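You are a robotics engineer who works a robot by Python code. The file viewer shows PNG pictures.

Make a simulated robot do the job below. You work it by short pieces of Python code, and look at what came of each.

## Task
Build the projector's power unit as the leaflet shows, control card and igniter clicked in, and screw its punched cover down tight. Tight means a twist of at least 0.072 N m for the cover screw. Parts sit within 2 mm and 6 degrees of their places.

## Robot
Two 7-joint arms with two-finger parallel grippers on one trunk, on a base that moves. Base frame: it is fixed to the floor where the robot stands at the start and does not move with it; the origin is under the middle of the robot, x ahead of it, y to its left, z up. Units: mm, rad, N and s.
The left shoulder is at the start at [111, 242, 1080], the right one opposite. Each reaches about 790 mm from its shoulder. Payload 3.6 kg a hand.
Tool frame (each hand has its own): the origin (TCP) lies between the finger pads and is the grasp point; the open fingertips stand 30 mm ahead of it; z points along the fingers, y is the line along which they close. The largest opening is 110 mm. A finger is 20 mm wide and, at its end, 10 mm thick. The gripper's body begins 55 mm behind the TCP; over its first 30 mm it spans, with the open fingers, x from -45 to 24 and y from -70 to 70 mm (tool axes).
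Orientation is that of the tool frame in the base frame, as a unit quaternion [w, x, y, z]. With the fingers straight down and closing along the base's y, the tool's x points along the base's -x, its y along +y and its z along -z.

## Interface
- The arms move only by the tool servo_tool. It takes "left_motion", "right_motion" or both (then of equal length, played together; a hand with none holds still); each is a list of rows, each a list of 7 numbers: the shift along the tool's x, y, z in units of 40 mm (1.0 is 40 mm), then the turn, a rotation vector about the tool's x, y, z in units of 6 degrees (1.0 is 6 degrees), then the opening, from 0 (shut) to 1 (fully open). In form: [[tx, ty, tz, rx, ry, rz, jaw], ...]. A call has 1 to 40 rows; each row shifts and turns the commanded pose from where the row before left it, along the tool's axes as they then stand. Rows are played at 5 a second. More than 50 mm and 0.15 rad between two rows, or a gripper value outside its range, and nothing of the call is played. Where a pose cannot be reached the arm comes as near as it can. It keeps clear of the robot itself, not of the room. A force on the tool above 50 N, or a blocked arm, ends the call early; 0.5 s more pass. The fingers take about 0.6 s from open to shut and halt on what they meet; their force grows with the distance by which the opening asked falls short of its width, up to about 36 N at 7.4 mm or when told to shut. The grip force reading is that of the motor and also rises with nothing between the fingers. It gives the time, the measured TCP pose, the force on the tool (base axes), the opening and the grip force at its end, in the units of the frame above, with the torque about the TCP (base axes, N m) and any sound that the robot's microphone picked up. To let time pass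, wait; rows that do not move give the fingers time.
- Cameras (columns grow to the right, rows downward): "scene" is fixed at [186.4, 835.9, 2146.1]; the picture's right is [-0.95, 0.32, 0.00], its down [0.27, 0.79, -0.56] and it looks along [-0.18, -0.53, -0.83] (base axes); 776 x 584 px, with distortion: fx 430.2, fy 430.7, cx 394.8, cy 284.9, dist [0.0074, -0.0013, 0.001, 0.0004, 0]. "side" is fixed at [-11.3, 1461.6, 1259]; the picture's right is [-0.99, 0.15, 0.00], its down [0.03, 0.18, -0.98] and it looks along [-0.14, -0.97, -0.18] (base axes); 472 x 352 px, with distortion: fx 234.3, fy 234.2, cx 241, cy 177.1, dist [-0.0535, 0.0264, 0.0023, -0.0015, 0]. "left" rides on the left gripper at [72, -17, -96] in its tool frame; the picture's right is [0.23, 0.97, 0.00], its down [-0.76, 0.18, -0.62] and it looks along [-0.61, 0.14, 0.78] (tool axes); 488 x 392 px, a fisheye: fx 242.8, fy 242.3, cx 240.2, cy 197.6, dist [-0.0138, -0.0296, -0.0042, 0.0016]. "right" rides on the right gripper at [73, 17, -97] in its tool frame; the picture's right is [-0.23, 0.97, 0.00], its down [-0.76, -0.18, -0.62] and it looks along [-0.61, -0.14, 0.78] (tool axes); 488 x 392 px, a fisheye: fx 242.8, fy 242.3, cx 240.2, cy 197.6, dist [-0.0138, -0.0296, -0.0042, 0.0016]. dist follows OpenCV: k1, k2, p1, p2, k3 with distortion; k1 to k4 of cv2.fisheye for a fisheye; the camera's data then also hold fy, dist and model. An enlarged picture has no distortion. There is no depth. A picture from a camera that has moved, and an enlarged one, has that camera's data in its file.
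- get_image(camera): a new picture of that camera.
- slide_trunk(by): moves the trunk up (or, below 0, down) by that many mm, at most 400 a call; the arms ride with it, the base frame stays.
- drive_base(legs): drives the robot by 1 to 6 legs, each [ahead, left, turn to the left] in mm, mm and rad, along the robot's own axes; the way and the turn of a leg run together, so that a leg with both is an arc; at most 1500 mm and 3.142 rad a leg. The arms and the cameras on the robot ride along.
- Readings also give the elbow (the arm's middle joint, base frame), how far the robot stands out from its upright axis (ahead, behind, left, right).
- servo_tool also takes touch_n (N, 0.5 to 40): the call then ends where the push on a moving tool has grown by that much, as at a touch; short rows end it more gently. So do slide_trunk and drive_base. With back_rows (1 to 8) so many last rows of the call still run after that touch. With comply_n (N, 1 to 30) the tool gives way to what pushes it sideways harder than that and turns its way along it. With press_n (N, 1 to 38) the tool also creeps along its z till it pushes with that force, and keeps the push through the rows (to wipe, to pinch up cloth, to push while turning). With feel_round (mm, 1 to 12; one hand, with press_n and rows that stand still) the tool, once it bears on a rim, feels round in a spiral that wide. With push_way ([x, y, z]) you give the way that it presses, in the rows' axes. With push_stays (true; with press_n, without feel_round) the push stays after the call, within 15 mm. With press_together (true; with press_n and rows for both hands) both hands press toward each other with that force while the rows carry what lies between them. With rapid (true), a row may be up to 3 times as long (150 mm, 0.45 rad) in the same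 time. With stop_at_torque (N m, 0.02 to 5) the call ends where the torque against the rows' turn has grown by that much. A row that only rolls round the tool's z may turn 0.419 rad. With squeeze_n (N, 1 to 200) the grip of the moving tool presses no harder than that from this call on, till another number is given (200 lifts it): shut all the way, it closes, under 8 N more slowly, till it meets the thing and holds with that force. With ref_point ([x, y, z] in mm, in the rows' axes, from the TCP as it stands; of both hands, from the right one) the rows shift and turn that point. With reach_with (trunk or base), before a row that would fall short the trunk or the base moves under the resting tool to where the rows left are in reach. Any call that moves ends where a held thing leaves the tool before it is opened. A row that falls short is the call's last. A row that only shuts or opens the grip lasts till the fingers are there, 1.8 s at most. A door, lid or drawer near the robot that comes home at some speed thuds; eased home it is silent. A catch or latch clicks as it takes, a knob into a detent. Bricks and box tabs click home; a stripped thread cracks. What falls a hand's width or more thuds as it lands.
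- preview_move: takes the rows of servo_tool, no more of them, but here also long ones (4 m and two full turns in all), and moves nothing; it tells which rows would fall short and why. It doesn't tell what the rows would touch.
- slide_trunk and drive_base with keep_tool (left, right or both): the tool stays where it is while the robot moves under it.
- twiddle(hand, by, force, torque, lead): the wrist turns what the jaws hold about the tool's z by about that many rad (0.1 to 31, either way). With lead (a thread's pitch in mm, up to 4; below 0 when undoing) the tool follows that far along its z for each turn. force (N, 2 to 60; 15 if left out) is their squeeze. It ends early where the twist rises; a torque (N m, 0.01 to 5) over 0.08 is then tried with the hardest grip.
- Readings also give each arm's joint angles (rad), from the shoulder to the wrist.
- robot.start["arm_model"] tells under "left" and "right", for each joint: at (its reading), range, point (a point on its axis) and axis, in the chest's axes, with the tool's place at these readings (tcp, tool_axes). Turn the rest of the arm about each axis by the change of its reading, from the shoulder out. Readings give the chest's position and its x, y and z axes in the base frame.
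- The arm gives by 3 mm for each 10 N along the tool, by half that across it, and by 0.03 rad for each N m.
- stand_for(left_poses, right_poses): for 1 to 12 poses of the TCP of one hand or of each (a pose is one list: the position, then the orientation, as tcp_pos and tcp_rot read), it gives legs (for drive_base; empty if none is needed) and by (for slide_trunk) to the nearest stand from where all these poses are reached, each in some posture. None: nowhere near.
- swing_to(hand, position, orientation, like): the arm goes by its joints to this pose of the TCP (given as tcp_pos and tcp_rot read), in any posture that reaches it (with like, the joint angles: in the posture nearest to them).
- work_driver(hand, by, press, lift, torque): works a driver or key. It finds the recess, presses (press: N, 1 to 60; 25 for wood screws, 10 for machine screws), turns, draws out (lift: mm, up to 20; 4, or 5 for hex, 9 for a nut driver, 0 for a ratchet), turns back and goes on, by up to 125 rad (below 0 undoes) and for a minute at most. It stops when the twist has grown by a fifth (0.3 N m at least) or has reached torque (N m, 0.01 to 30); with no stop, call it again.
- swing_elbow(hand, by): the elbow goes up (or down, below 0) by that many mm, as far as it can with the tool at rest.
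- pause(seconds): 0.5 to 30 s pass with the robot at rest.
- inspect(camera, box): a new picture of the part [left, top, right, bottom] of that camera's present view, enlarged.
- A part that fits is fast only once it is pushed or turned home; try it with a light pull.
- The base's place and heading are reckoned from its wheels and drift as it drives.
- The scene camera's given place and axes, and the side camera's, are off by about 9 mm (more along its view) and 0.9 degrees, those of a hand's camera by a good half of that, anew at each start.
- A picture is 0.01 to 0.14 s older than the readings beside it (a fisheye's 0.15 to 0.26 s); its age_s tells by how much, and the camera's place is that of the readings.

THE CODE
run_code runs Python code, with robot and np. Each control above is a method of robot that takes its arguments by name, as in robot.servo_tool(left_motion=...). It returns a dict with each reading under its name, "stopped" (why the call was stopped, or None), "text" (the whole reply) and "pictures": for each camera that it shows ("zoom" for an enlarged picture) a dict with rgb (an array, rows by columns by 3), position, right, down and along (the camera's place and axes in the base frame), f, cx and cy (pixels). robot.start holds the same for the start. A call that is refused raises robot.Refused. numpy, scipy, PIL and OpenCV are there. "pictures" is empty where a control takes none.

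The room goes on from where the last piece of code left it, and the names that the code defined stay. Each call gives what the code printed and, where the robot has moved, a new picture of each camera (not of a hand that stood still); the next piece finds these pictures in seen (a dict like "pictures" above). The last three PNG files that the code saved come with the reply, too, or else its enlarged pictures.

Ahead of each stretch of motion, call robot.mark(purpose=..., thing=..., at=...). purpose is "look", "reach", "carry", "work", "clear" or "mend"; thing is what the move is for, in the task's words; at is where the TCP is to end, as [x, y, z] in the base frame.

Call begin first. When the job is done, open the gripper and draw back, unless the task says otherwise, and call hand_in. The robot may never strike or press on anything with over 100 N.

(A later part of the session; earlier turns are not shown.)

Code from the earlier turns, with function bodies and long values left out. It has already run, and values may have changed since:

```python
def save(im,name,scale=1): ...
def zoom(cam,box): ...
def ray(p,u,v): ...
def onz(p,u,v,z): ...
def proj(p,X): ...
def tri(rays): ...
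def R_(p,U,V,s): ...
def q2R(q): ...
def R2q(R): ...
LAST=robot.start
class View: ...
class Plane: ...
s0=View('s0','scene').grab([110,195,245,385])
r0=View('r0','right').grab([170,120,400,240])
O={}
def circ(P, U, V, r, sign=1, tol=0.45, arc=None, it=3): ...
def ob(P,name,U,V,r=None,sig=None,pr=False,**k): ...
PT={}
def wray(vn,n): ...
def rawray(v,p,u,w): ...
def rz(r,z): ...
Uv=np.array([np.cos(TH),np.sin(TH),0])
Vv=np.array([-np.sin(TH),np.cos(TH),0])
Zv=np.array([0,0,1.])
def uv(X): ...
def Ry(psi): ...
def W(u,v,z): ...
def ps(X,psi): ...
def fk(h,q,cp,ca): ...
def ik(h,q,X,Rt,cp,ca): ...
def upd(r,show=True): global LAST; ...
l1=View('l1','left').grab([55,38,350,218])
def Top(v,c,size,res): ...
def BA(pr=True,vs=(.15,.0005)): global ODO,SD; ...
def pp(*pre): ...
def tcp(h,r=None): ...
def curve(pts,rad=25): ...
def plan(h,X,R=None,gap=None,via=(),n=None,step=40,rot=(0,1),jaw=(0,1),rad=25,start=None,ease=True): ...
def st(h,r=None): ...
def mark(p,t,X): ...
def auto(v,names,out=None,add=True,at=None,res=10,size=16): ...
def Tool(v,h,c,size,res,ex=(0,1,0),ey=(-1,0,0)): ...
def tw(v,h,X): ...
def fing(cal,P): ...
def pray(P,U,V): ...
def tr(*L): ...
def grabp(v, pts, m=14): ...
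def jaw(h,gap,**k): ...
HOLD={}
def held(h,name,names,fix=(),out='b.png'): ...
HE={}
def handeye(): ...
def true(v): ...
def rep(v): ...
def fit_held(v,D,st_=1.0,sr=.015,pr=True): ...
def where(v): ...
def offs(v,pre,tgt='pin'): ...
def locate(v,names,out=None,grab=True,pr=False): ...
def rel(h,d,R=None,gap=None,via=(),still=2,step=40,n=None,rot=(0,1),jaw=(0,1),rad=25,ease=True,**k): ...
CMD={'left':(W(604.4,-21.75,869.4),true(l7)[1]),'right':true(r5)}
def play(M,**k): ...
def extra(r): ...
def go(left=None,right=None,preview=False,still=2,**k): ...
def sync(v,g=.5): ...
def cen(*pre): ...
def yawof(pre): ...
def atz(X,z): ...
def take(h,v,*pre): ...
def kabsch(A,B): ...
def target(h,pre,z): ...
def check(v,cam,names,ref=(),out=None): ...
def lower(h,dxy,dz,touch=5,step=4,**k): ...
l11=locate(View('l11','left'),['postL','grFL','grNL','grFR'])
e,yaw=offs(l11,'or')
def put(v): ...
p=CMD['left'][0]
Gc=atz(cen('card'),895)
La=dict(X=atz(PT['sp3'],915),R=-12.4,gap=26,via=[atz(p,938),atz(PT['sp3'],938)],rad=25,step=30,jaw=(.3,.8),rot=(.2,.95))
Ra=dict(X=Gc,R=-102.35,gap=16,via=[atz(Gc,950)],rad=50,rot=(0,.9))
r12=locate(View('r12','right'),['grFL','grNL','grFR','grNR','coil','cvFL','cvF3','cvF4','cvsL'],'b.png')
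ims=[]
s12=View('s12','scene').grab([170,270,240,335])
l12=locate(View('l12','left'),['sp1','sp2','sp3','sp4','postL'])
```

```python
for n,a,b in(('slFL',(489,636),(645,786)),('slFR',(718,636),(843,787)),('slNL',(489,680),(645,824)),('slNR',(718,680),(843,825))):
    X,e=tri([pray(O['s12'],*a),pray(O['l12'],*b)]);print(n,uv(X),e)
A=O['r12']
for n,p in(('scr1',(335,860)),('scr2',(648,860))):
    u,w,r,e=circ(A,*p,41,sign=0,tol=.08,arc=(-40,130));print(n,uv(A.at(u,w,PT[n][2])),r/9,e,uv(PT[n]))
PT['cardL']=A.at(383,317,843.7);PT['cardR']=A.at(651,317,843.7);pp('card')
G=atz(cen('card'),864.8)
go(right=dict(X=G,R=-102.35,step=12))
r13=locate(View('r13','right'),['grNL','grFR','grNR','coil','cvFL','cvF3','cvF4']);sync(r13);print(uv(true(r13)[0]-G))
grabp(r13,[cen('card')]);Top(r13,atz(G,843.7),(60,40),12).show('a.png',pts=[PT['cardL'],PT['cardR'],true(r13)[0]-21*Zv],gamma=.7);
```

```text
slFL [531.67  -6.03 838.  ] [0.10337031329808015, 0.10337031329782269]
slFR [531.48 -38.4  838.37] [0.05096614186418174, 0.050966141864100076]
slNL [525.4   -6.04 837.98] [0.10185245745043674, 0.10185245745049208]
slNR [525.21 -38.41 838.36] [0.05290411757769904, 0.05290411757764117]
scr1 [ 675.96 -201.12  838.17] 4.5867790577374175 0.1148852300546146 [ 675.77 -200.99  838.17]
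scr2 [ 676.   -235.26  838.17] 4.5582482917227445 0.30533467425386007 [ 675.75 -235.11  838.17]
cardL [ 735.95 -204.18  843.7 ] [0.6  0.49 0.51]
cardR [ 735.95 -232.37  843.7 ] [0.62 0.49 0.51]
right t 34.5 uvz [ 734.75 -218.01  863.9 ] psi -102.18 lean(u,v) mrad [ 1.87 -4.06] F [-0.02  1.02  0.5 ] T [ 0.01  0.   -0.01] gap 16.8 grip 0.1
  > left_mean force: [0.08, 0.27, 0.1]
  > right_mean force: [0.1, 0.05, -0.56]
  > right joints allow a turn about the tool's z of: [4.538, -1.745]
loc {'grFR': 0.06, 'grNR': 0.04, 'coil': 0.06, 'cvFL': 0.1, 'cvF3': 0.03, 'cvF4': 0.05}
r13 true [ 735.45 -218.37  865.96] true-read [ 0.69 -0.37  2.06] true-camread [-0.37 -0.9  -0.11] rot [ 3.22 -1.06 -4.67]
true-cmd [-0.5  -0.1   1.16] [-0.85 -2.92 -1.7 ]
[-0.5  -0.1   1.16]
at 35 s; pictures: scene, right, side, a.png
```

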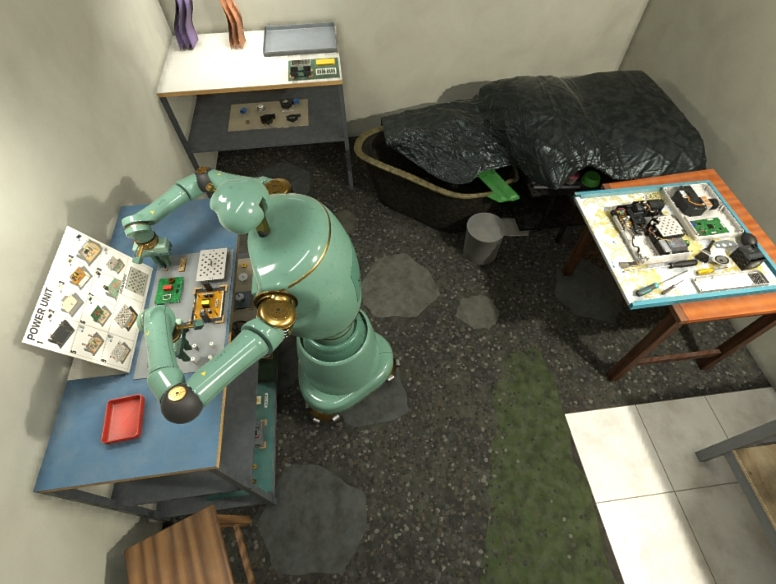

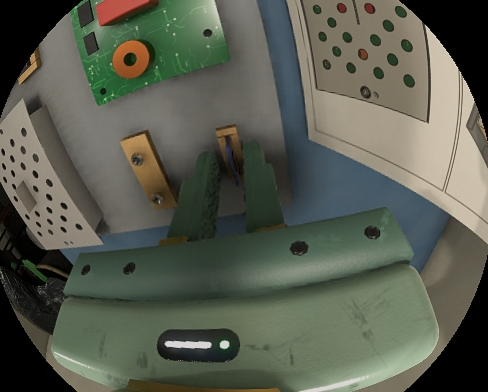

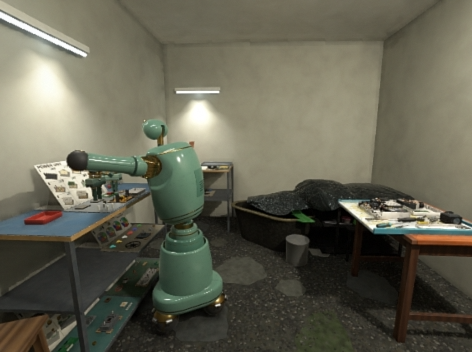

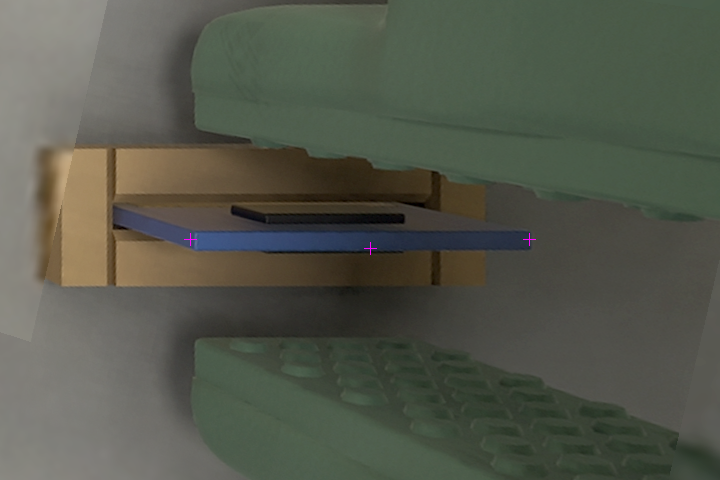

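```python
for n,a,b in(('slFL',(489,636),(645,786)),('slFR',(718,636),(843,787)),('slNL',(489,680),(645,824)),('slNR',(718,680),(843,825))):
    PT[n]=O['s12'].at(*a,838.2)
take('right',r13,'card')
jaw('right',0,squeeze_n=36)
p=CMD['right'][0];T=atz(cen('sl'),886)
mark('carry','control card',atz(T,872))
a=dict(X=T,R=-102.35,via=[atz(p,936),atz(T,936)],rad=25,step=30)
go(right=a,preview=True)
go(right=a,still=3)
r14=locate(View('r14','right'),['postL','postR','cvNL','grNL','grFL','sp1'],'b.png');sync(r14)
r14.grabw([W(u,v,838) for u in(515,600) for v in(-45,35)])
O['r14']=Top(r14,W(555,-5,838.2),(120,110),9);O['r14'].show('a.png',pts=[PT[n] for n in PT if n[:2] in('sl','pi','po','tr')]+list(where(r14).values())+[x-18*Zv for x in where(r14).values()],gamma=.7)
s14=grabp(View('s14','scene'),[T-45*Zv]);l14=locate(View('l14','left'),['sp1','sp2','sp4','postL']);grabp(l14,[T-45*Zv])
ims=[]
for v in(s14,l14):
    O[v.name]=Top(v,atz(T,838.2)-8*Vv+5*Uv,(70,50),10);ims.append(O[v.name].show(None,pts=[PT[n] for n in PT if n[:2]=='sl']+list(where(r14).values())+[x-18*Zv for x in where(r14).values()],gamma=.7))
save(np.hstack(ims),'c.png');print(uv(np.mean(list(where(r14).values()),0)-cen('sl')))
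```

```text
right t 35.3 uvz [ 735.89 -218.06  865.5 ] psi -102.18 lean(u,v) mrad [ 1.87 -4.06] F [ 0.38 -0.33 -0.2 ] T [0.01 0.01 0.  ] gap 2.1 grip 35.6
  > left_mean force: [-0.4, 0.19, 0.02]
  > right_mean force: [0.15, -0.28, -0.07]
  > right joints allow a turn about the tool's z of: [4.538, -1.745]
19 every row is in reach
right t 39.8 uvz [525.88 -20.55 884.8 ] psi -102.18 lean(u,v) mrad [ 1.87 -4.06] F [-0.38 -0.6   0.4 ] T [0.02 0.02 0.01] gap 2.1 grip 36.1
  > left_mean force: [-0.03, -0.17, 0.15]
  > right_mean force: [0.09, 0.14, -0.44]
  > right joints allow a turn about the tool's z of: [3.84, -2.793]
loc {'postL': 0.02, 'grNL': 0.02}
r14 true [526.35 -22.64 885.45] true-read [ 0.47 -2.08  0.65] true-camread [-0.72  0.33 -1.02] rot [ 2.57  0.11 -4.33]
true-cmd [-2.01 -0.49 -0.55] [-1.49 -1.75 -1.35]
loc {'sp1': 0.03, 'sp2': 0.03, 'sp4': 0.03, 'postL': 0.03}
l14 true [579.83 193.01 915.89] true-read [ 0.52 -1.22 -0.31] true-camread [-0.82  0.19 -0.49] rot [-1.43  0.27  0.32]
[-1.53 -0.41 24.99]
at 40 s; pictures: scene, right, side, b.png, a.png, c.png
```

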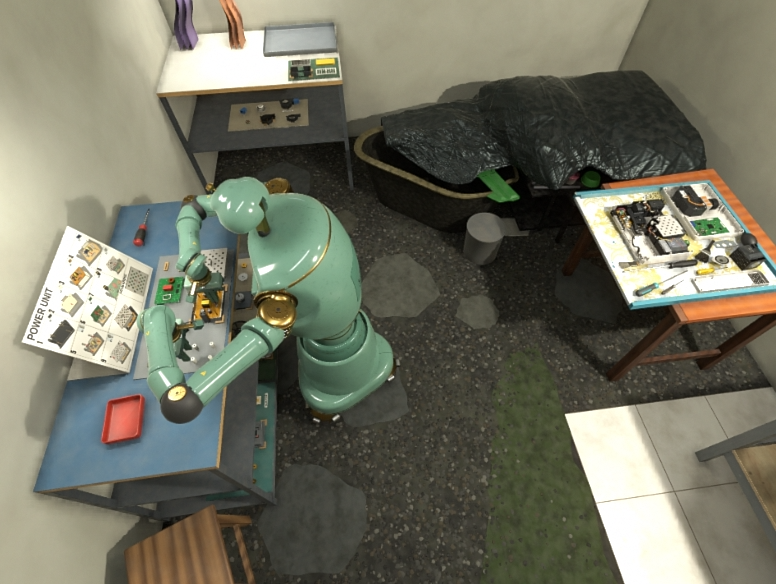

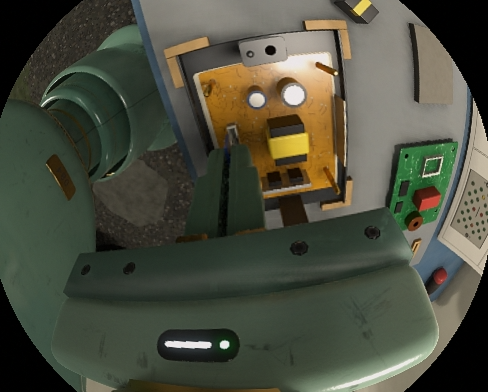

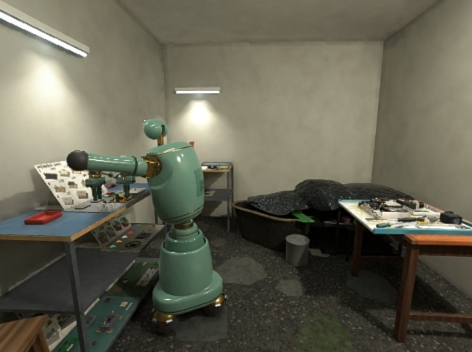

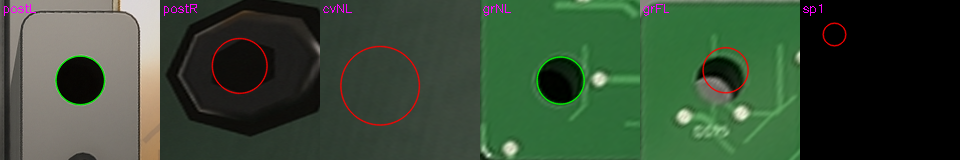

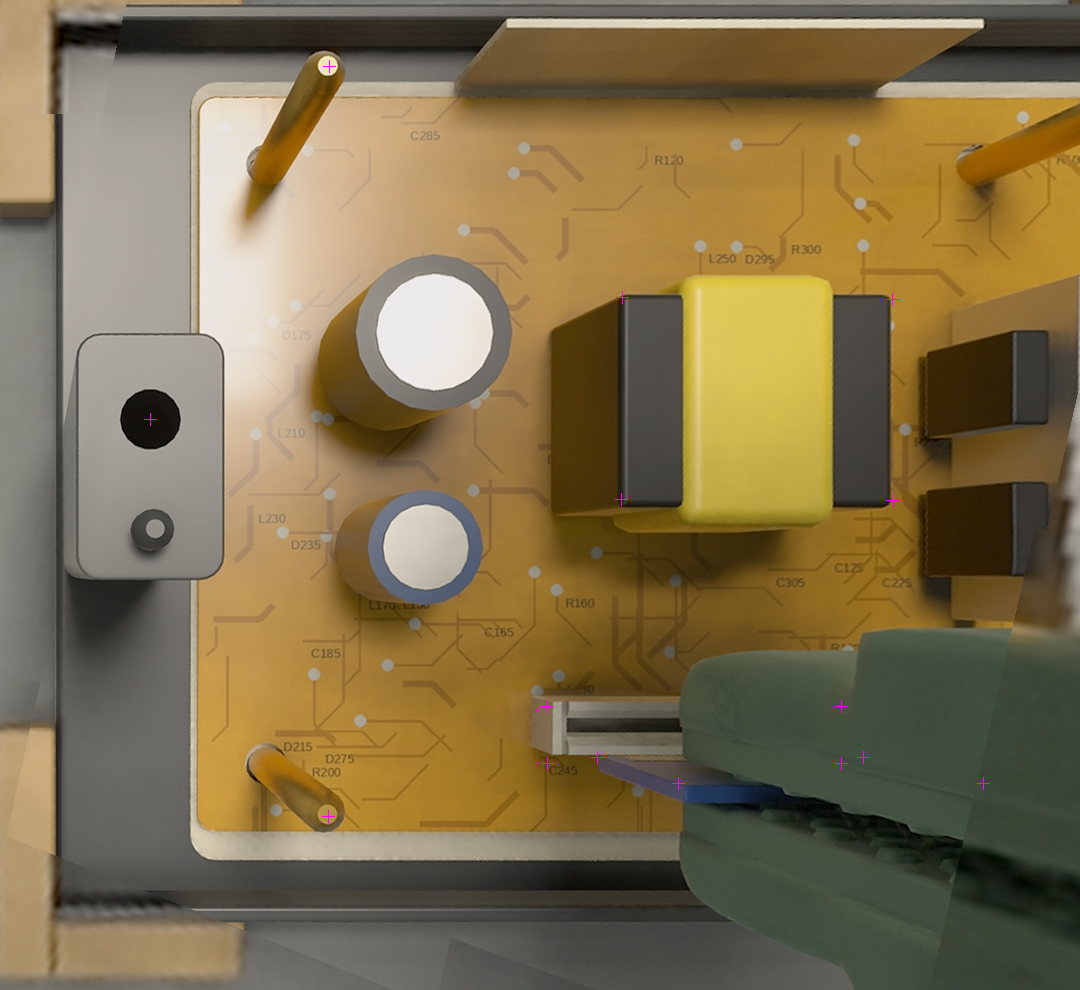

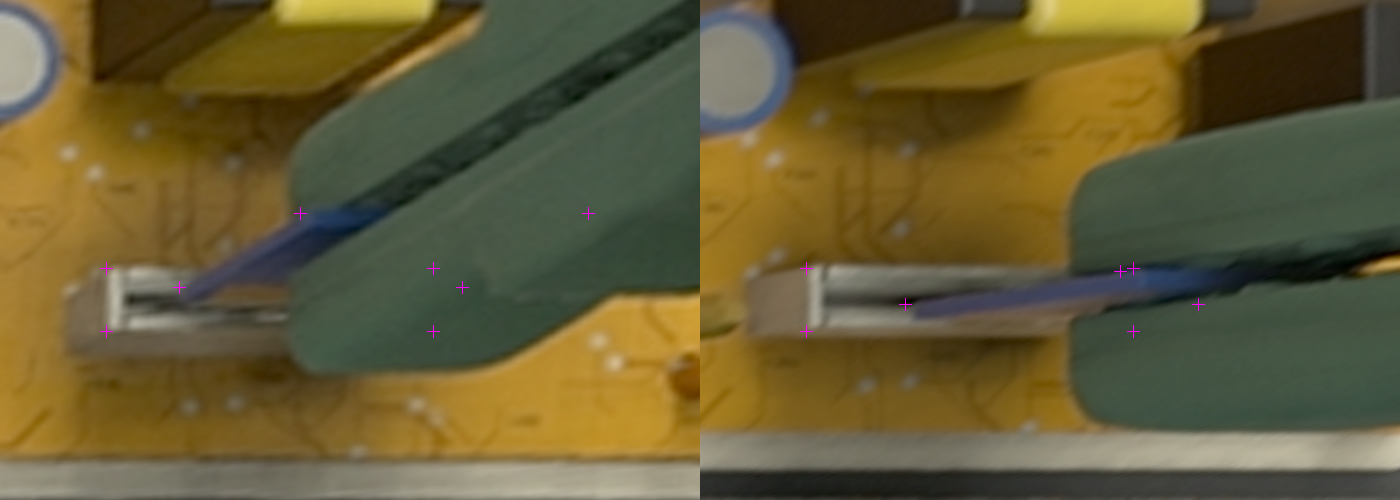

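```python
A=O['r14'];zc=where(r14)['cardL'][2]
print('slot left end',tr(('r14',(552,725.5)),('s14',(107,300))),uv(A.at(552,725.5,836.6)))
print('card top left',tr(('r14',(681,793)),('s14',(305,219))),uv(A.at(681,793,zc)))
print('card bottom left',tr(('r14',(600,764)),('s14',(181,294))),uv(A.at(600,764,zc-18)))
print('board holes',uv(A.at(266,163,830.5)),uv(A.at(266,763,830.5)))
grabp(s14,[PT['postL']]);auto(s14,['postL'],add=False);pp('pin','post')
```

```text
slot left end (array([529.16,  -7.11, 836.23]), 0.02) [529.21  -6.95 836.6 ]
card top left (array([526.03,  -8.39, 863.83]), 0.02) [525.93  -8.67 863.18]
card bottom left (array([526.12,  -8.65, 845.23]), 0.06) [526.09  -8.74 845.18]
board holes [594.25  24.13 830.5 ] [524.15  24.13 830.5 ]
s14 postL d(u,v) -0.17 0.21 r 2.33 e 0.31 c 0.94 
pinFL [593.63  23.6  861.9 ] [0.41 0.39 0.39]
pinFR [593.62 -59.28 861.91] [0.43 0.39 0.39]
pinNL [523.5   23.67 861.92] [0.42 0.4  0.39]
pinNR [523.59 -70.43 861.91] [0.42 0.39 0.39]
postL [558.68  41.81 879.16] [0.38 0.36 0.35]
postR [558.82 -88.27 879.14] [0.4  0.36 0.35]
at 40 s; pictures: 269_zoom.png
```

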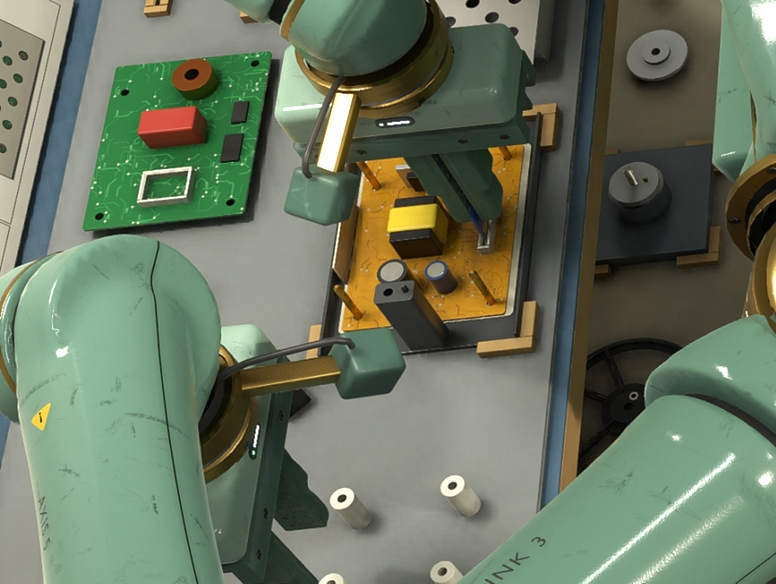

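```python
for n,u,v in(('slFL',532.3,-6.8),('slFR',532.3,-39.3),('slNL',526.1,-6.8),('slNR',526.1,-39.3)): PT[n]=W(u,v,836.5)
p,R=true(r14);HOLD['right']={'cardL':(W(526.05,-8.7,863.2)-p)@R,'cardR':(W(526.05,-36.7,863.2)-p)@R}
lower('right',W(3.0,-.3,0),11.5,touch=4,step=2.5)
def cardlook(name):
    v=locate(View(name,'right'),['postL','grNL']);sync(v,0);grabp(v,[PT['slFL']]);Wd=list(where(v).values());print('card',uv(np.mean(Wd,0)-cen('sl')))
    s=grabp(View('s'+name,'scene'),[PT['slFL']]);ims=[]
    for w in(v,s):
        O[w.name]=Top(w,cen('sl')+8*Vv,(44,36),14);ims.append(O[w.name].show(None,pts=[PT[n] for n in PT if n[:2]=='sl']+Wd+[x-18*Zv for x in Wd],gamma=.7))
    save(np.hstack(ims),'a.png');return v
r15=cardlook('r15')
```

```text
right t 41.6 uvz [528.84 -22.36 874.6 ] psi -102.18 lean(u,v) mrad [ 0.31 -2.81] F [-0.13 -0.34  0.8 ] T [ 0.01  0.02 -0.01] gap 2.1 grip 36.0
  > left_mean force: [0.2, -0.22, 0.07]
  > right_mean force: [-0.7, -0.09, 0.0]
  > right joints allow a turn about the tool's z of: [3.84, -2.793]
loc {'postL': 0.02, 'grNL': 0.02}
r15 true [529.76 -22.85 873.4 ] true-read [ 0.92 -0.49 -1.2 ] true-camread [-0.1  -0.15 -0.8 ] rot [ 0.68 -1.37 -4.46]
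true-cmd [-0.6  -0.16 -0.83] [-1.39 -0.8  -0.81]
card [ 0.26  0.12 14.65]
at 42 s; pictures: scene, right, side, a.png
```

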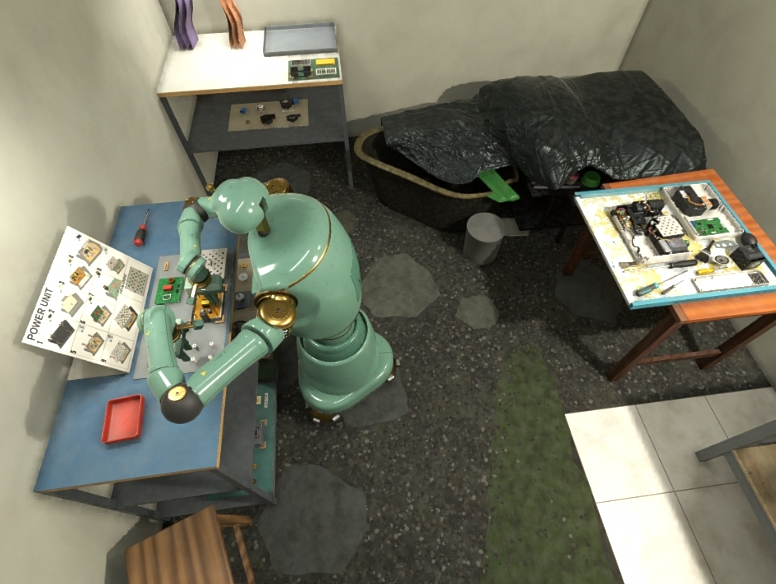

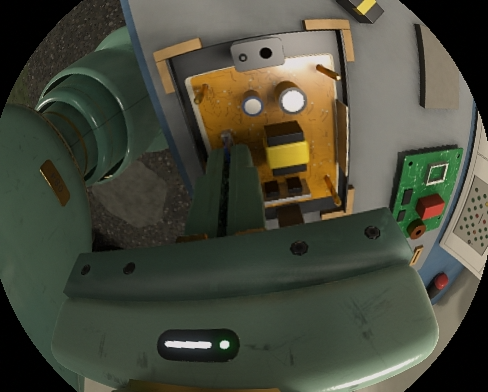

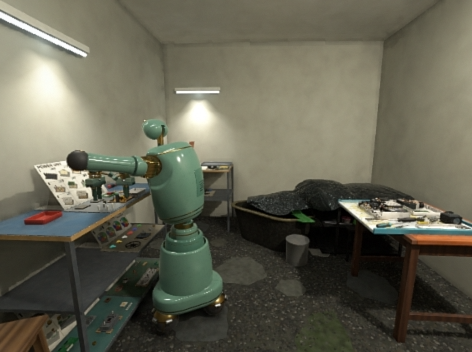

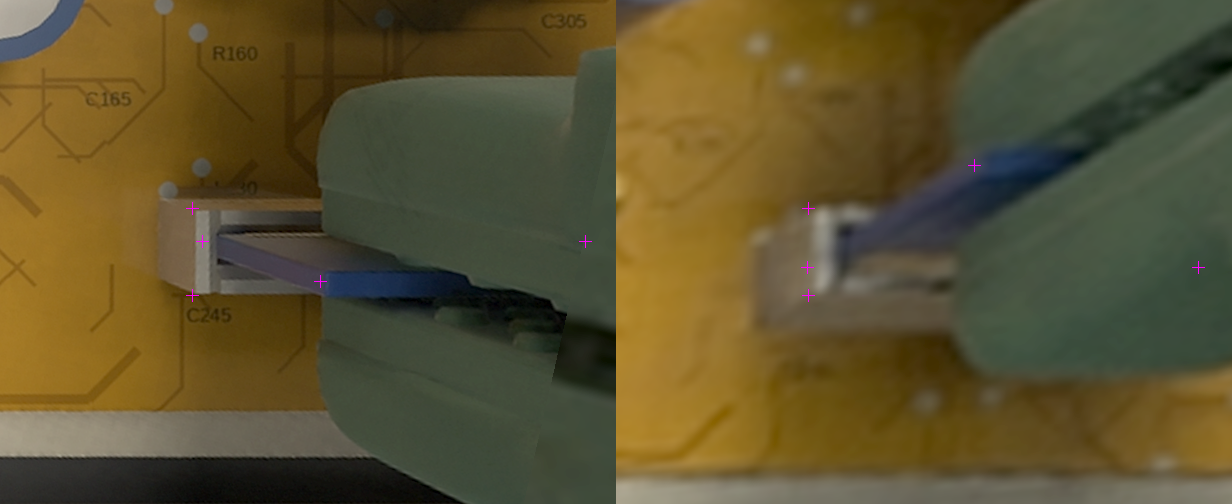

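```python
p=CMD['right'][0]
mark('work','control card',p-4*Zv)
go(right=dict(X=p-8*Zv,step=1.4,ease=False),touch_n=22)
r16=cardlook('r16')
```

```text
right t 43.4 uvz [529.22 -21.77 873.7 ] psi -102.18 lean(u,v) mrad [ 1.87 -4.06] F [-0.62 -0.44 14.9 ] T [-0.07  0.02  0.01] gap 2.1 grip 36.0
  > left_mean force: [0.04, -0.14, 0.09]
  > right_mean force: [-1.22, -0.71, 14.83]
  > right joints allow a turn about the tool's z of: [3.84, -2.793]
  > heard: snap
loc {'postL': 0.02, 'grNL': 0.02}
r16 true [529.47 -23.28 872.28] true-read [ 0.25 -1.51 -1.42] true-camread [-0.76  0.52  0.21] rot [ 2.81 -0.07 -3.64]
true-cmd [-0.89 -0.59  6.05] [-0.52 -1.06  0.02]
card [-0.03 -0.29 13.53]
at 43 s; pictures: scene, side, a.png
```

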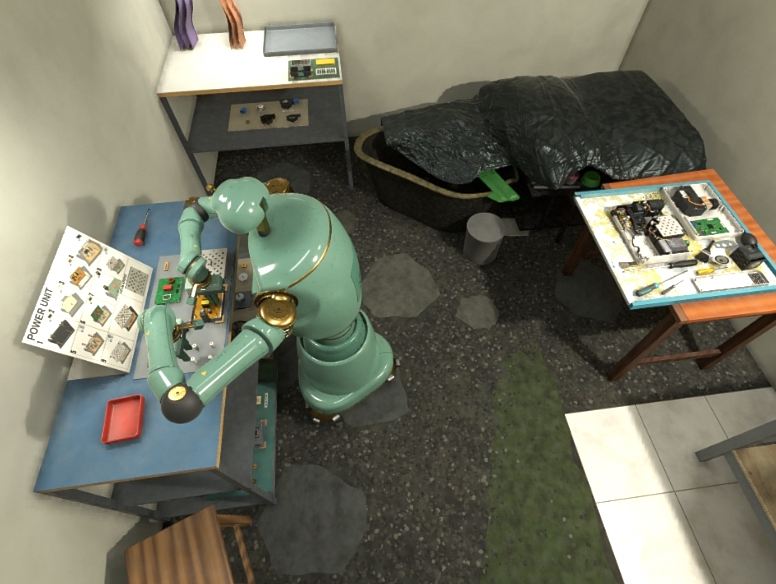

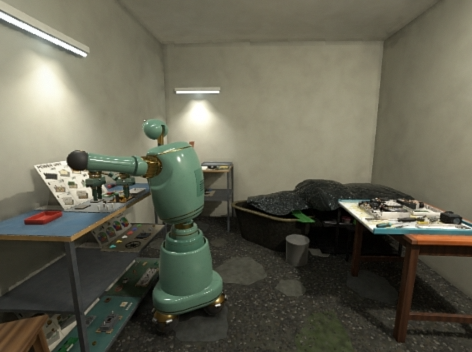

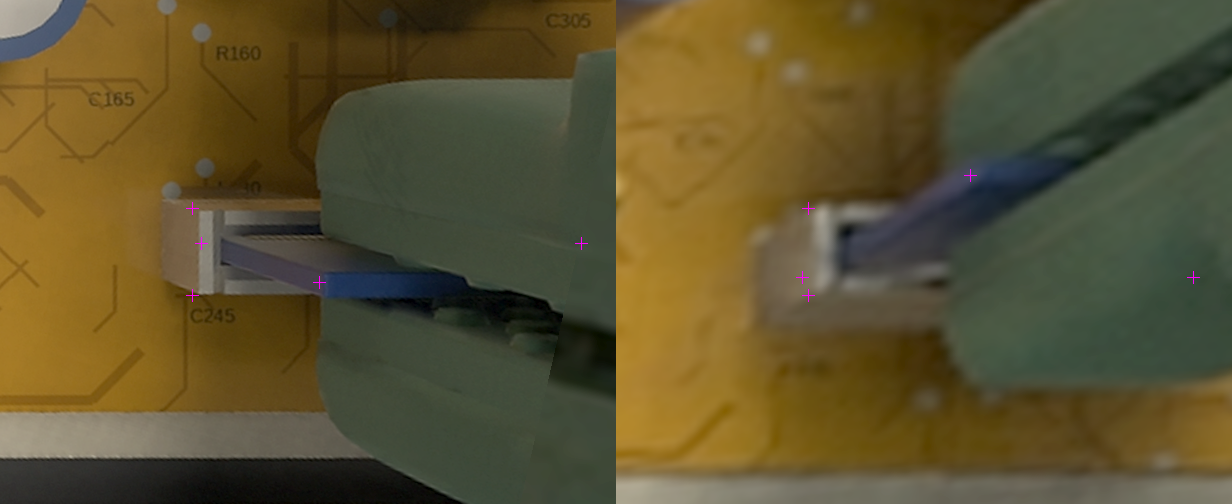

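```python
p=CMD['right'][0]
go(right=dict(X=p+8.5*Zv,step=3),touch_n=20)
r17=cardlook('r17')
```

```text
right t 44.8 uvz [529.88 -24.28 873.1 ] psi -102.18 lean(u,v) mrad [ 0.31 -2.81] F [ 0.04 -0.2  -0.8 ] T [-0.03  0.06  0.02] gap 2.1 grip 36.2
  > left_mean force: [0.37, 0.41, -0.06]
  > right_mean force: [0.12, 0.2, -1.43]
  > right joints allow a turn about the tool's z of: [3.84, -2.793]
loc {'postL': 0.02, 'grNL': 0.02}
r17 true [529.73 -24.08 873.44] true-read [-0.15  0.2   0.34] true-camread [-0.43 -0.01 -0.36] rot [ 1.35 -0.51 -3.13]
true-cmd [-0.63 -1.39 -1.28] [-0.71  0.07  0.52]
card [ 0.21 -1.09 14.69]
at 45 s; pictures: scene, side, a.png
```

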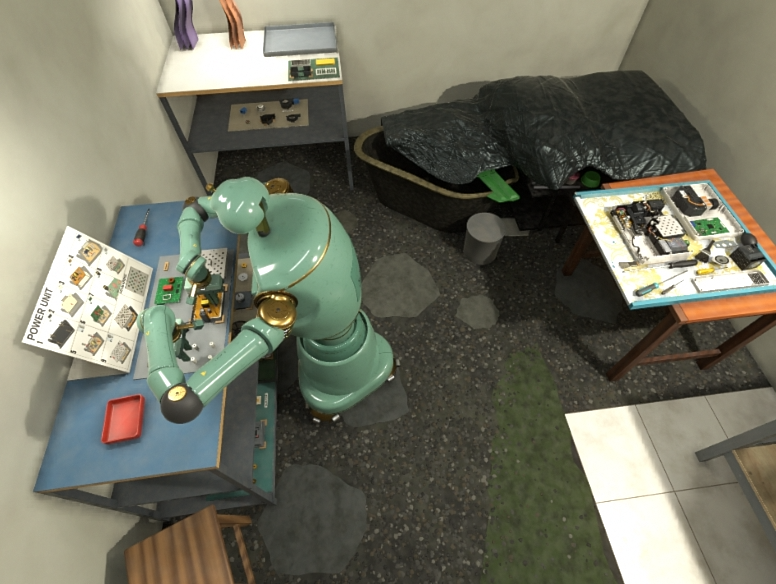

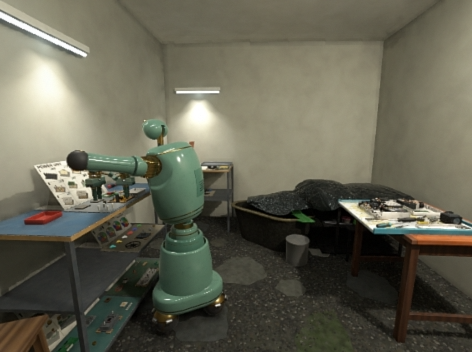

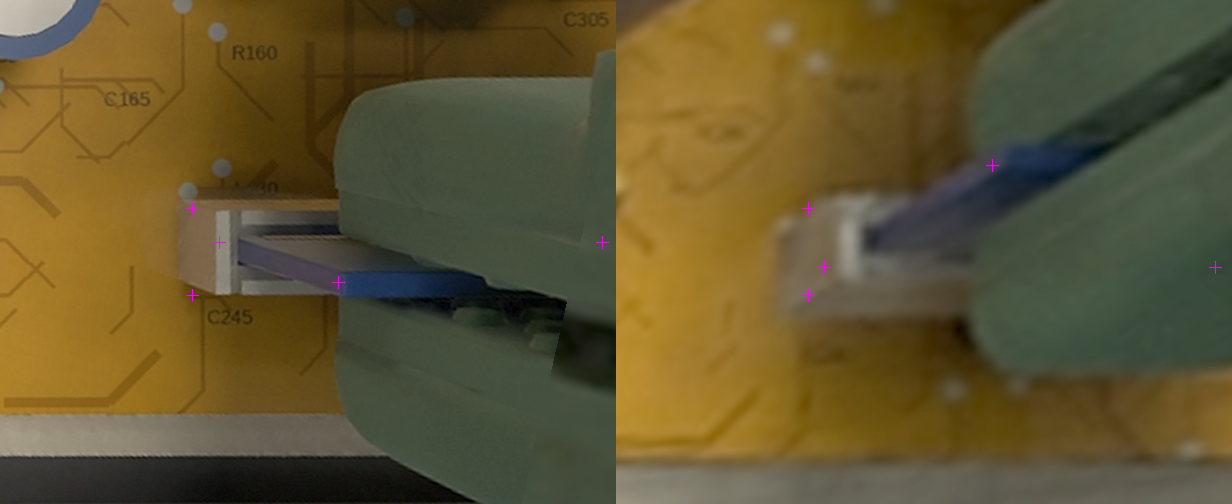

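```python
p=CMD['right'][0]
go(right=dict(X=p-2.6*Zv+.5*Vv,step=3),still=0)
p=CMD['right'][0];Wt=W(690,-215,940)
mark('clear','control card',Wt)
jaw('right',14)
G=atz(PT['sp3'],870.8)-2.5*Uv
mark('reach','spacer',G)
go(right=dict(X=Wt,gap=44,via=[atz(p,940)],rad=25,step=35,jaw=(.3,1)),left=dict(X=G,R=-12.35),still=2)
l18=locate(View('l18','left'),['sp1','sp2','sp3','sp4','postL'],'b.png');sync(l18);print(uv(true(l18)[0]-G),uv(PT['sp3']))
s18=View('s18','scene').grab([170,270,240,335])
O['s18']=Top(s18,W(558,-22,836.6),(170,130),6);O['s18'].show('a.png',pts=[PT[n] for n in PT if n[:2] in('sl','pi','po','tr')]);
```

```text
right t 45.3 uvz [528.52 -22.33 872.8 ] psi -102.18 lean(u,v) mrad [ 1.87 -4.06] F [ 0.36 -0.23  0.6 ] T [-0.02 -0.06  0.02] gap 2.1 grip 35.8
  > right joints allow a turn about the tool's z of: [3.84, -2.793]
right t 46.0 uvz [530.39 -21.51 871.2 ] psi -102.18 lean(u,v) mrad [-4.06 -1.87] F [ 0.4  -0.42 -0.3 ] T [-0.01  0.02  0.  ] gap 13.9 grip 0.0
  > left_mean force: [0.26, 0.03, 0.2]
  > right_mean force: [-0.01, -0.36, 0.27]
  > right joints allow a turn about the tool's z of: [3.84, -2.793]
left t 49.1 uvz [579.58 193.47 868.7 ] psi -12.52 lean(u,v) mrad [ 4.19 -1.56] F [ 0.19  0.55 -0.8 ] T [-0.01  0.01  0.  ] gap 27.2 grip 0.1
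right t 49.1 uvz [ 691.03 -213.8   940.7 ] psi -102.09 lean(u,v) mrad [-1.87  4.06] F [ 0.91 -0.41  0.4 ] T [-0.    0.02  0.  ] gap 43.7 grip 0.0
  > left_mean force: [-0.15, -0.1, 0.57]
  > right_mean force: [0.1, -0.38, 0.35]
  > left joints allow a turn about the tool's z of: [5.411, -1.396]
  > right joints allow a turn about the tool's z of: [4.538, -1.745]
loc {'sp1': 0.1, 'sp2': 0.06, 'sp3': 0.24, 'sp4': 0.19, 'postL': 0.06}
l18 true [577.92 192.43 870.39] true-read [-1.65 -1.04  1.69] true-camread [-0.52 -1.14  0.21] rot [ 1.5  -0.4  -0.82]
true-cmd [-0.1   0.48 -0.41] [-0.05 -4.59 -3.72]
[-0.1   0.48 -0.41] [580.52 191.94 849.25]
at 49 s; pictures: scene, right, left, side, b.png, a.png
```

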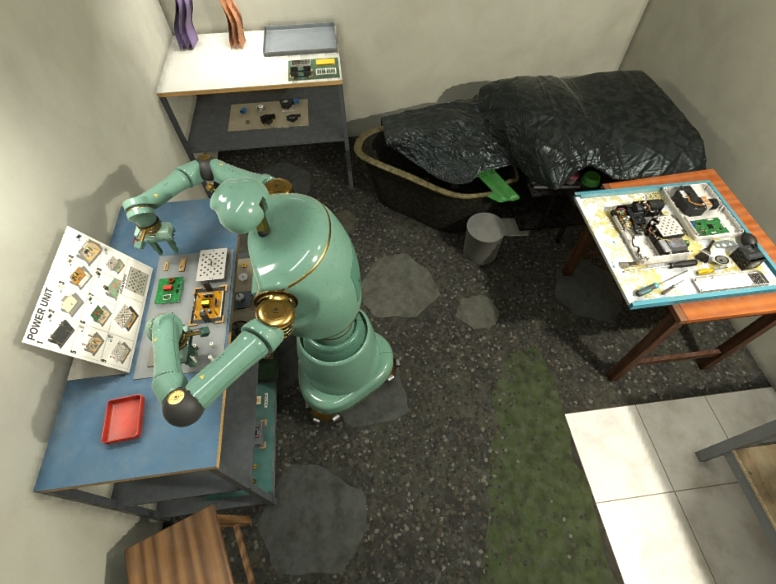

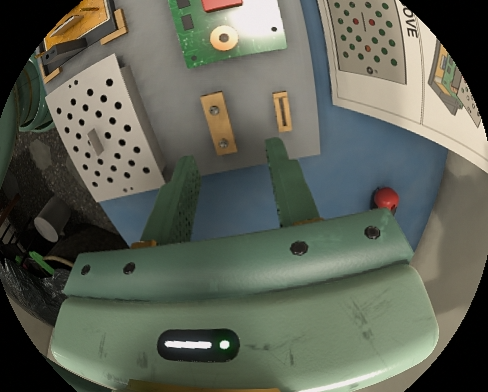

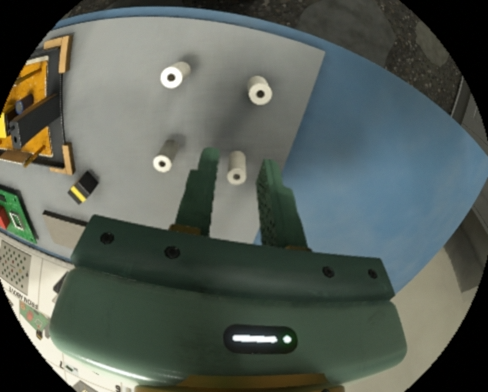

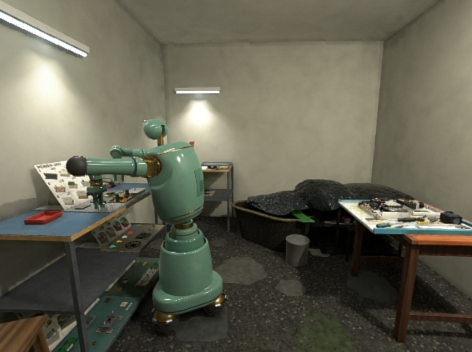

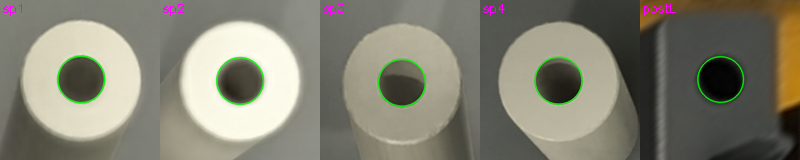

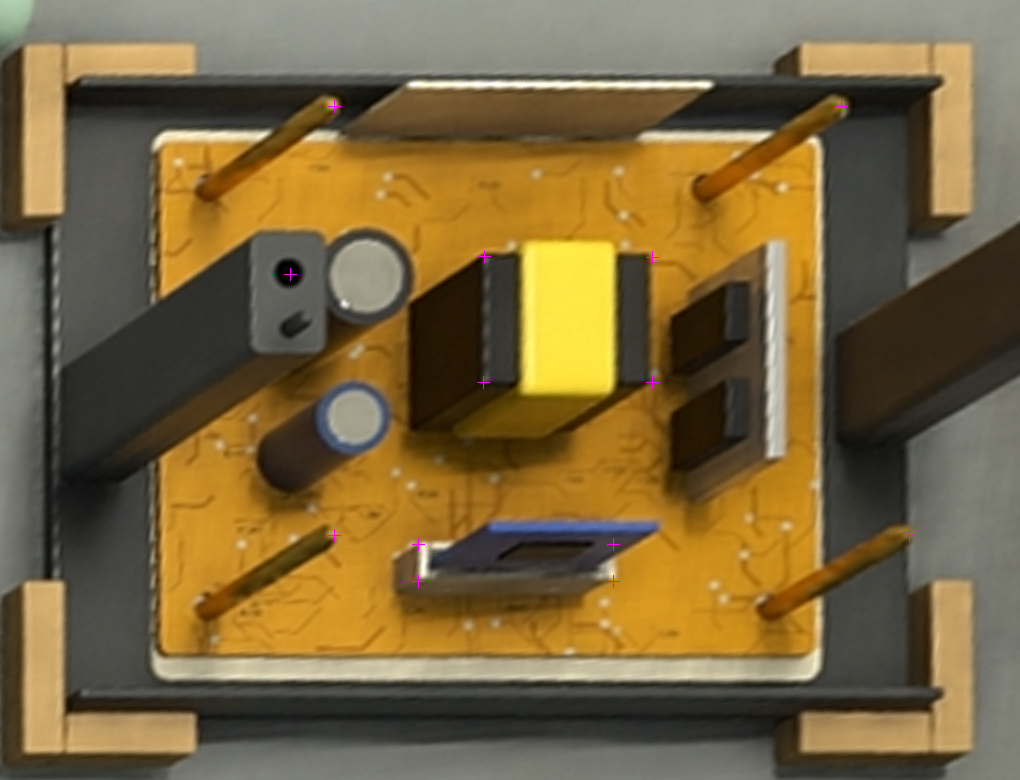

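```python
CH=('pin','pb','post','or','sl','tr','capB')
for n in PT:
    if n.startswith(CH): PT[n]=PT[n]+W(.35,.35,0)
def sp_inhand(v,sp):
    h=v.cam;X=where(v)[sp];grabp(v,[X,X-24*Zv]);D=auto(v,[sp],add=False,at=[X])
    if sp in D:
        oc,Rc=HE[h];d=Rc@D[sp];z=HOLD[h][sp][2];HOLD[h][sp]=oc+d*(z-oc[2])/d[2]
    print('in hand',HOLD[h][sp])
def sp_look(name,sp,pin,refs=('postL','postR')):
    v=locate(View(name,'left'),list(refs));sync(v);sp_inhand(v,sp)
    X=where(v)[sp];B=X+24*true(v)[1][:,2];e=B-PT[pin];print('bottom - pin tip',uv(e))
    grabp(v,[PT[pin]]);s=grabp(View('s'+name,'scene'),[PT[pin]]);ims=[]
    ring=lambda c,r:[c+r*(np.cos(a)*Uv+np.sin(a)*Vv) for a in np.linspace(0,2*np.pi,40)]
    for w in(v,s):
        O[w.name]=Top(w,PT[pin],(50,56),11);ims.append(O[w.name].show(None,pts=[X,PT[pin],atz(PT[pin],830.5)],lines=[ring(B,6)],gamma=.7))
    save(np.hstack(ims),'a.png');return v,e
def sp_carry(v,sp,pin,name,zv=926,refs=('postL','postR')):
    take('left',v,sp);HOLD['left'][sp][1]=0
    jaw('left',0,squeeze_n=20);assert 9<LAST['left_finger_gap']<14
    p=CMD['left'][0];T=PT[pin]+30*Zv-Ry(-12.35)@HOLD['left'][sp]
    mark('carry','spacer',T-37*Zv)
    go(left=dict(X=T,R=-12.35,via=[atz(p,zv),atz(T,zv)],rad=28,step=32),still=3)
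    return sp_look(name,sp,pin,refs)
l19,e=sp_carry(l18,'sp3','pinFR','l19',refs=('postL','postR','cvsL','cvNL','cvFL'))
```

```text
left t 50.6 uvz [579.38 193.43 868.7 ] psi -12.52 lean(u,v) mrad [ 2.42 -3.76] F [ 1.09 -0.78 -0.3 ] T [-0.05 -0.05  0.  ] gap 11.3 grip 17.4
  > left_mean force: [0.69, -0.43, 0.18]
  > right_mean force: [-0.2, 0.23, -0.01]
  > left joints allow a turn about the tool's z of: [5.411, -1.396]
left t 54.2 uvz [593.45 -60.58 913.2 ] psi -12.29 lean(u,v) mrad [-5.97 -0.65] F [ 0.18 -0.37 -0.6 ] T [-0.03 -0.03  0.03] gap 11.3 grip 17.4
  > left_mean force: [0.24, -0.01, -0.24]
  > right_mean force: [0.2, 0.19, -0.11]
  > left joints allow a turn about the tool's z of: [5.76, -1.571]
loc {'postL': 0.01, 'postR': 0.13, 'cvsL': 0.04, 'cvNL': 0.04, 'cvFL': 0.02}
l19 true [593.2  -60.33 913.43] true-read [-0.25  0.25  0.23] true-camread [-0.7   1.04 -0.43] rot [ 0.36 -2.01  0.64]
true-cmd [ 1.73 -1.4   0.37] [-0.29  3.95  1.73]
l19 sp3 d(u,v) 0.54 0.36 r 2.36 e 0.11 c 0.88 
in hand [-3.05  0.36 21.15]
bottom - pin tip [ 2.1  -1.05  6.36]
at 54 s; pictures: scene, left, side, a.png
```

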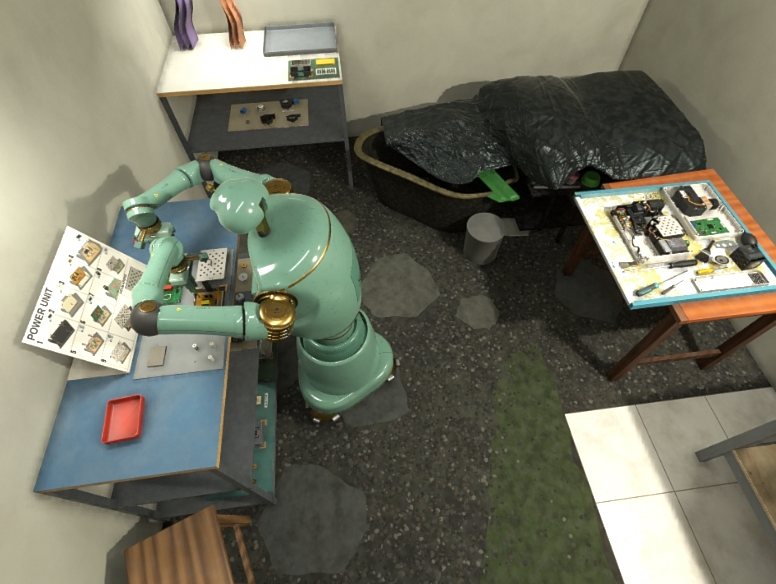

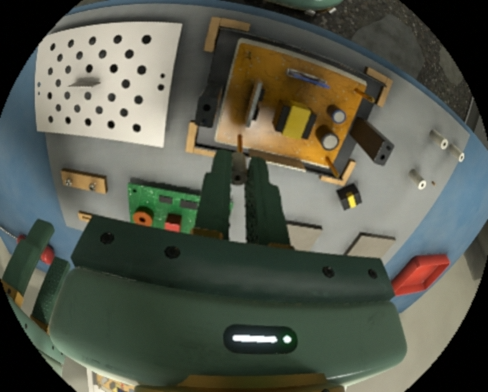

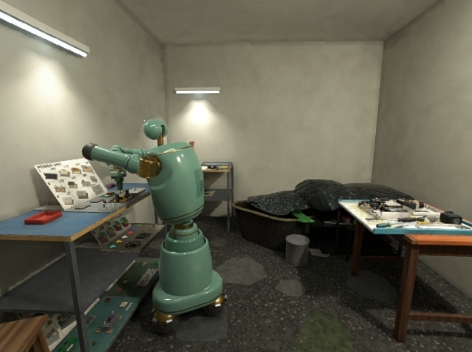

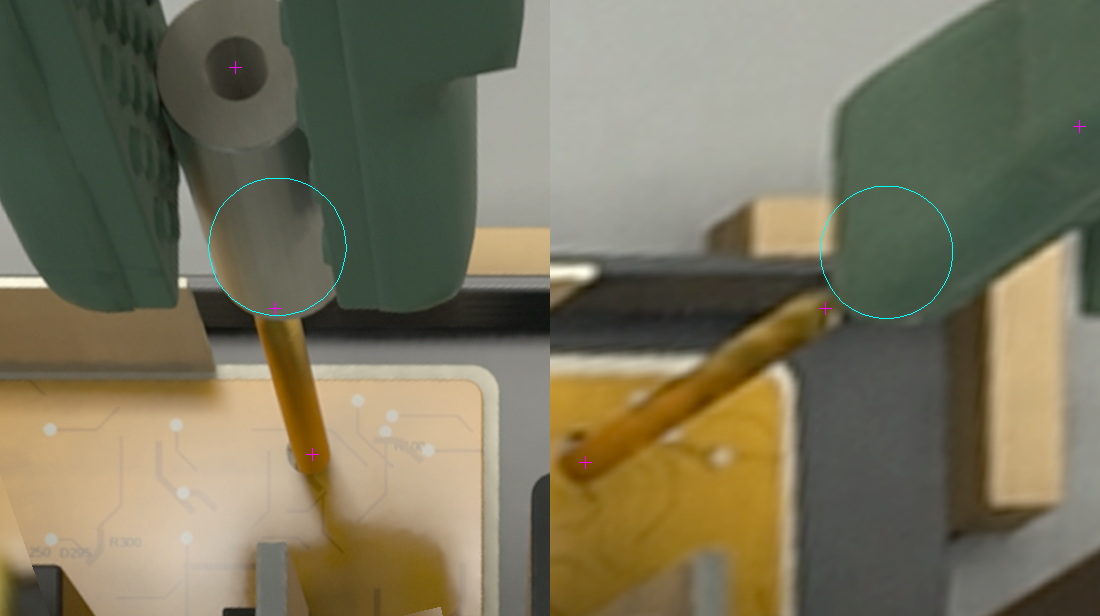

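```python
lower('left',W(-1.7,1.0,0),38.5,touch=4)
l20,e=sp_look('l20','sp3','pinFR',('postL','postR','cvsL','cvNL','cvFL'))
```

```text
left t 56.4 uvz [591.58 -58.12 888.3 ] psi -12.40 lean(u,v) mrad [ 0.22 -1.99] F [ 1.76 -2.89  0.6 ] T [-0.05 -0.05  0.04] gap 11.3 grip 17.3
STOPPED stopped in row 8 (left hand): the force on the tool changed by as much as was asked; the commanded pose now lies on the row's line, as far along as the tool got
  > left joints allow a turn about the tool's z of: [5.76, -1.571]
  > stopped in row 8 (left hand): the force on the tool changed by as much as was asked; the commanded pose now lies on the row's line, as far along as the tool got
loc {'postL': 0.02, 'postR': 0.41, 'cvsL': 0.03, 'cvNL': 0.05, 'cvFL': 0.02}
l20 true [591.47 -58.59 889.2 ] true-read [-0.12 -0.46  0.9 ] true-camread [-0.71 -0.22  1.42] rot [-1.8   1.29  1.67]
true-cmd [-0.12 -0.46  0.9 ] [-1.8   1.29  1.67]
l20 sp3 d(u,v) 0.00 -0.01 r 2.35 e 0.12 c 0.88 
in hand [-3.06  0.35 21.15]
bottom - pin tip [  0.5    0.52 -17.86]
at 56 s; pictures: scene, left, side, a.png
```

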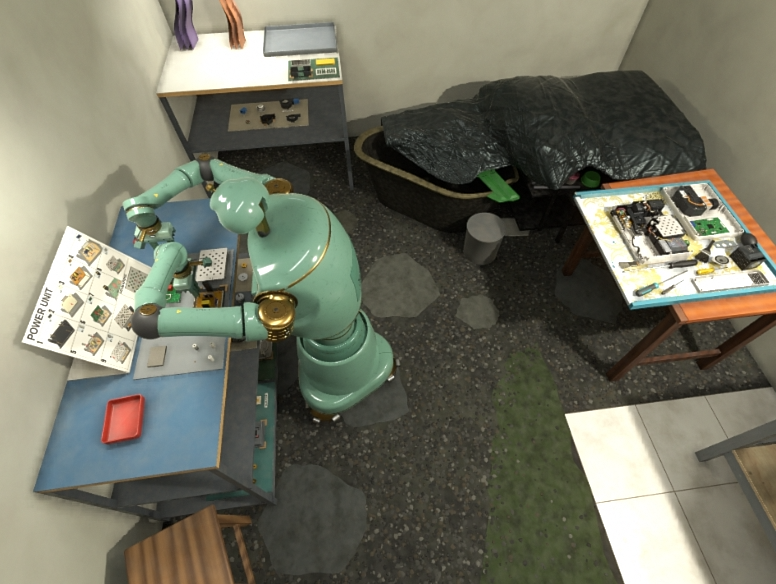

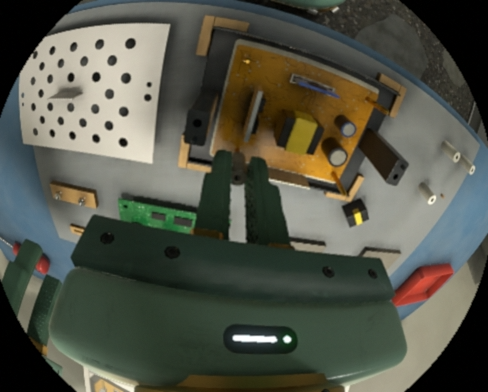

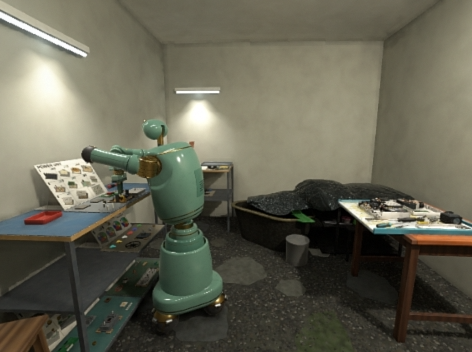

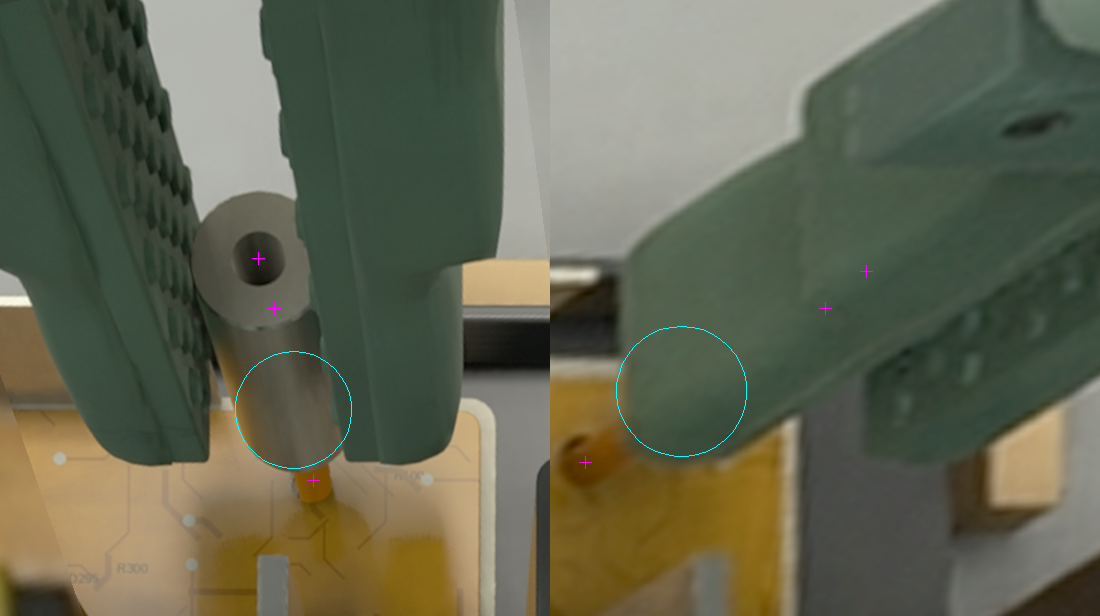

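```python
lower('left',W(.1,-.8,0),14.2,touch=6)
l21,e=sp_look('l21','sp3','pinFR',('postL','postR','cvsL','cvNL','cvFL'))
```

```text
left t 57.8 uvz [592.21 -58.19 874.5 ] psi -12.29 lean(u,v) mrad [ 2.21 -1.77] F [ 1.6   0.66 -0.5 ] T [-0.01 -0.03 -0.04] gap 11.3 grip 17.6
  > left_mean force: [1.37, -0.51, 0.31]
  > right_mean force: [0.31, -0.13, 0.14]
  > left joints allow a turn about the tool's z of: [5.76, -1.571]
loc {'postL': 0.03, 'postR': 0.47, 'cvsL': 0.02, 'cvNL': 0.03, 'cvFL': 0.03}
l21 true [591.38 -58.86 874.89] true-read [-0.83 -0.67  0.39] true-camread [-1.26 -0.21 -0.24] rot [-0.76  2.51 -0.32]
true-cmd [-0.24  0.3   0.34] [ 0.36 -0.12  0.83]
l21 sp3 d(u,v) 2.10 0.23 r 2.35 e 1.94 c 0.55 BAD
in hand [-3.06  0.35 21.15]
bottom - pin tip [  0.45   0.31 -32.17]
at 58 s; pictures: scene, left, side, a.png
```

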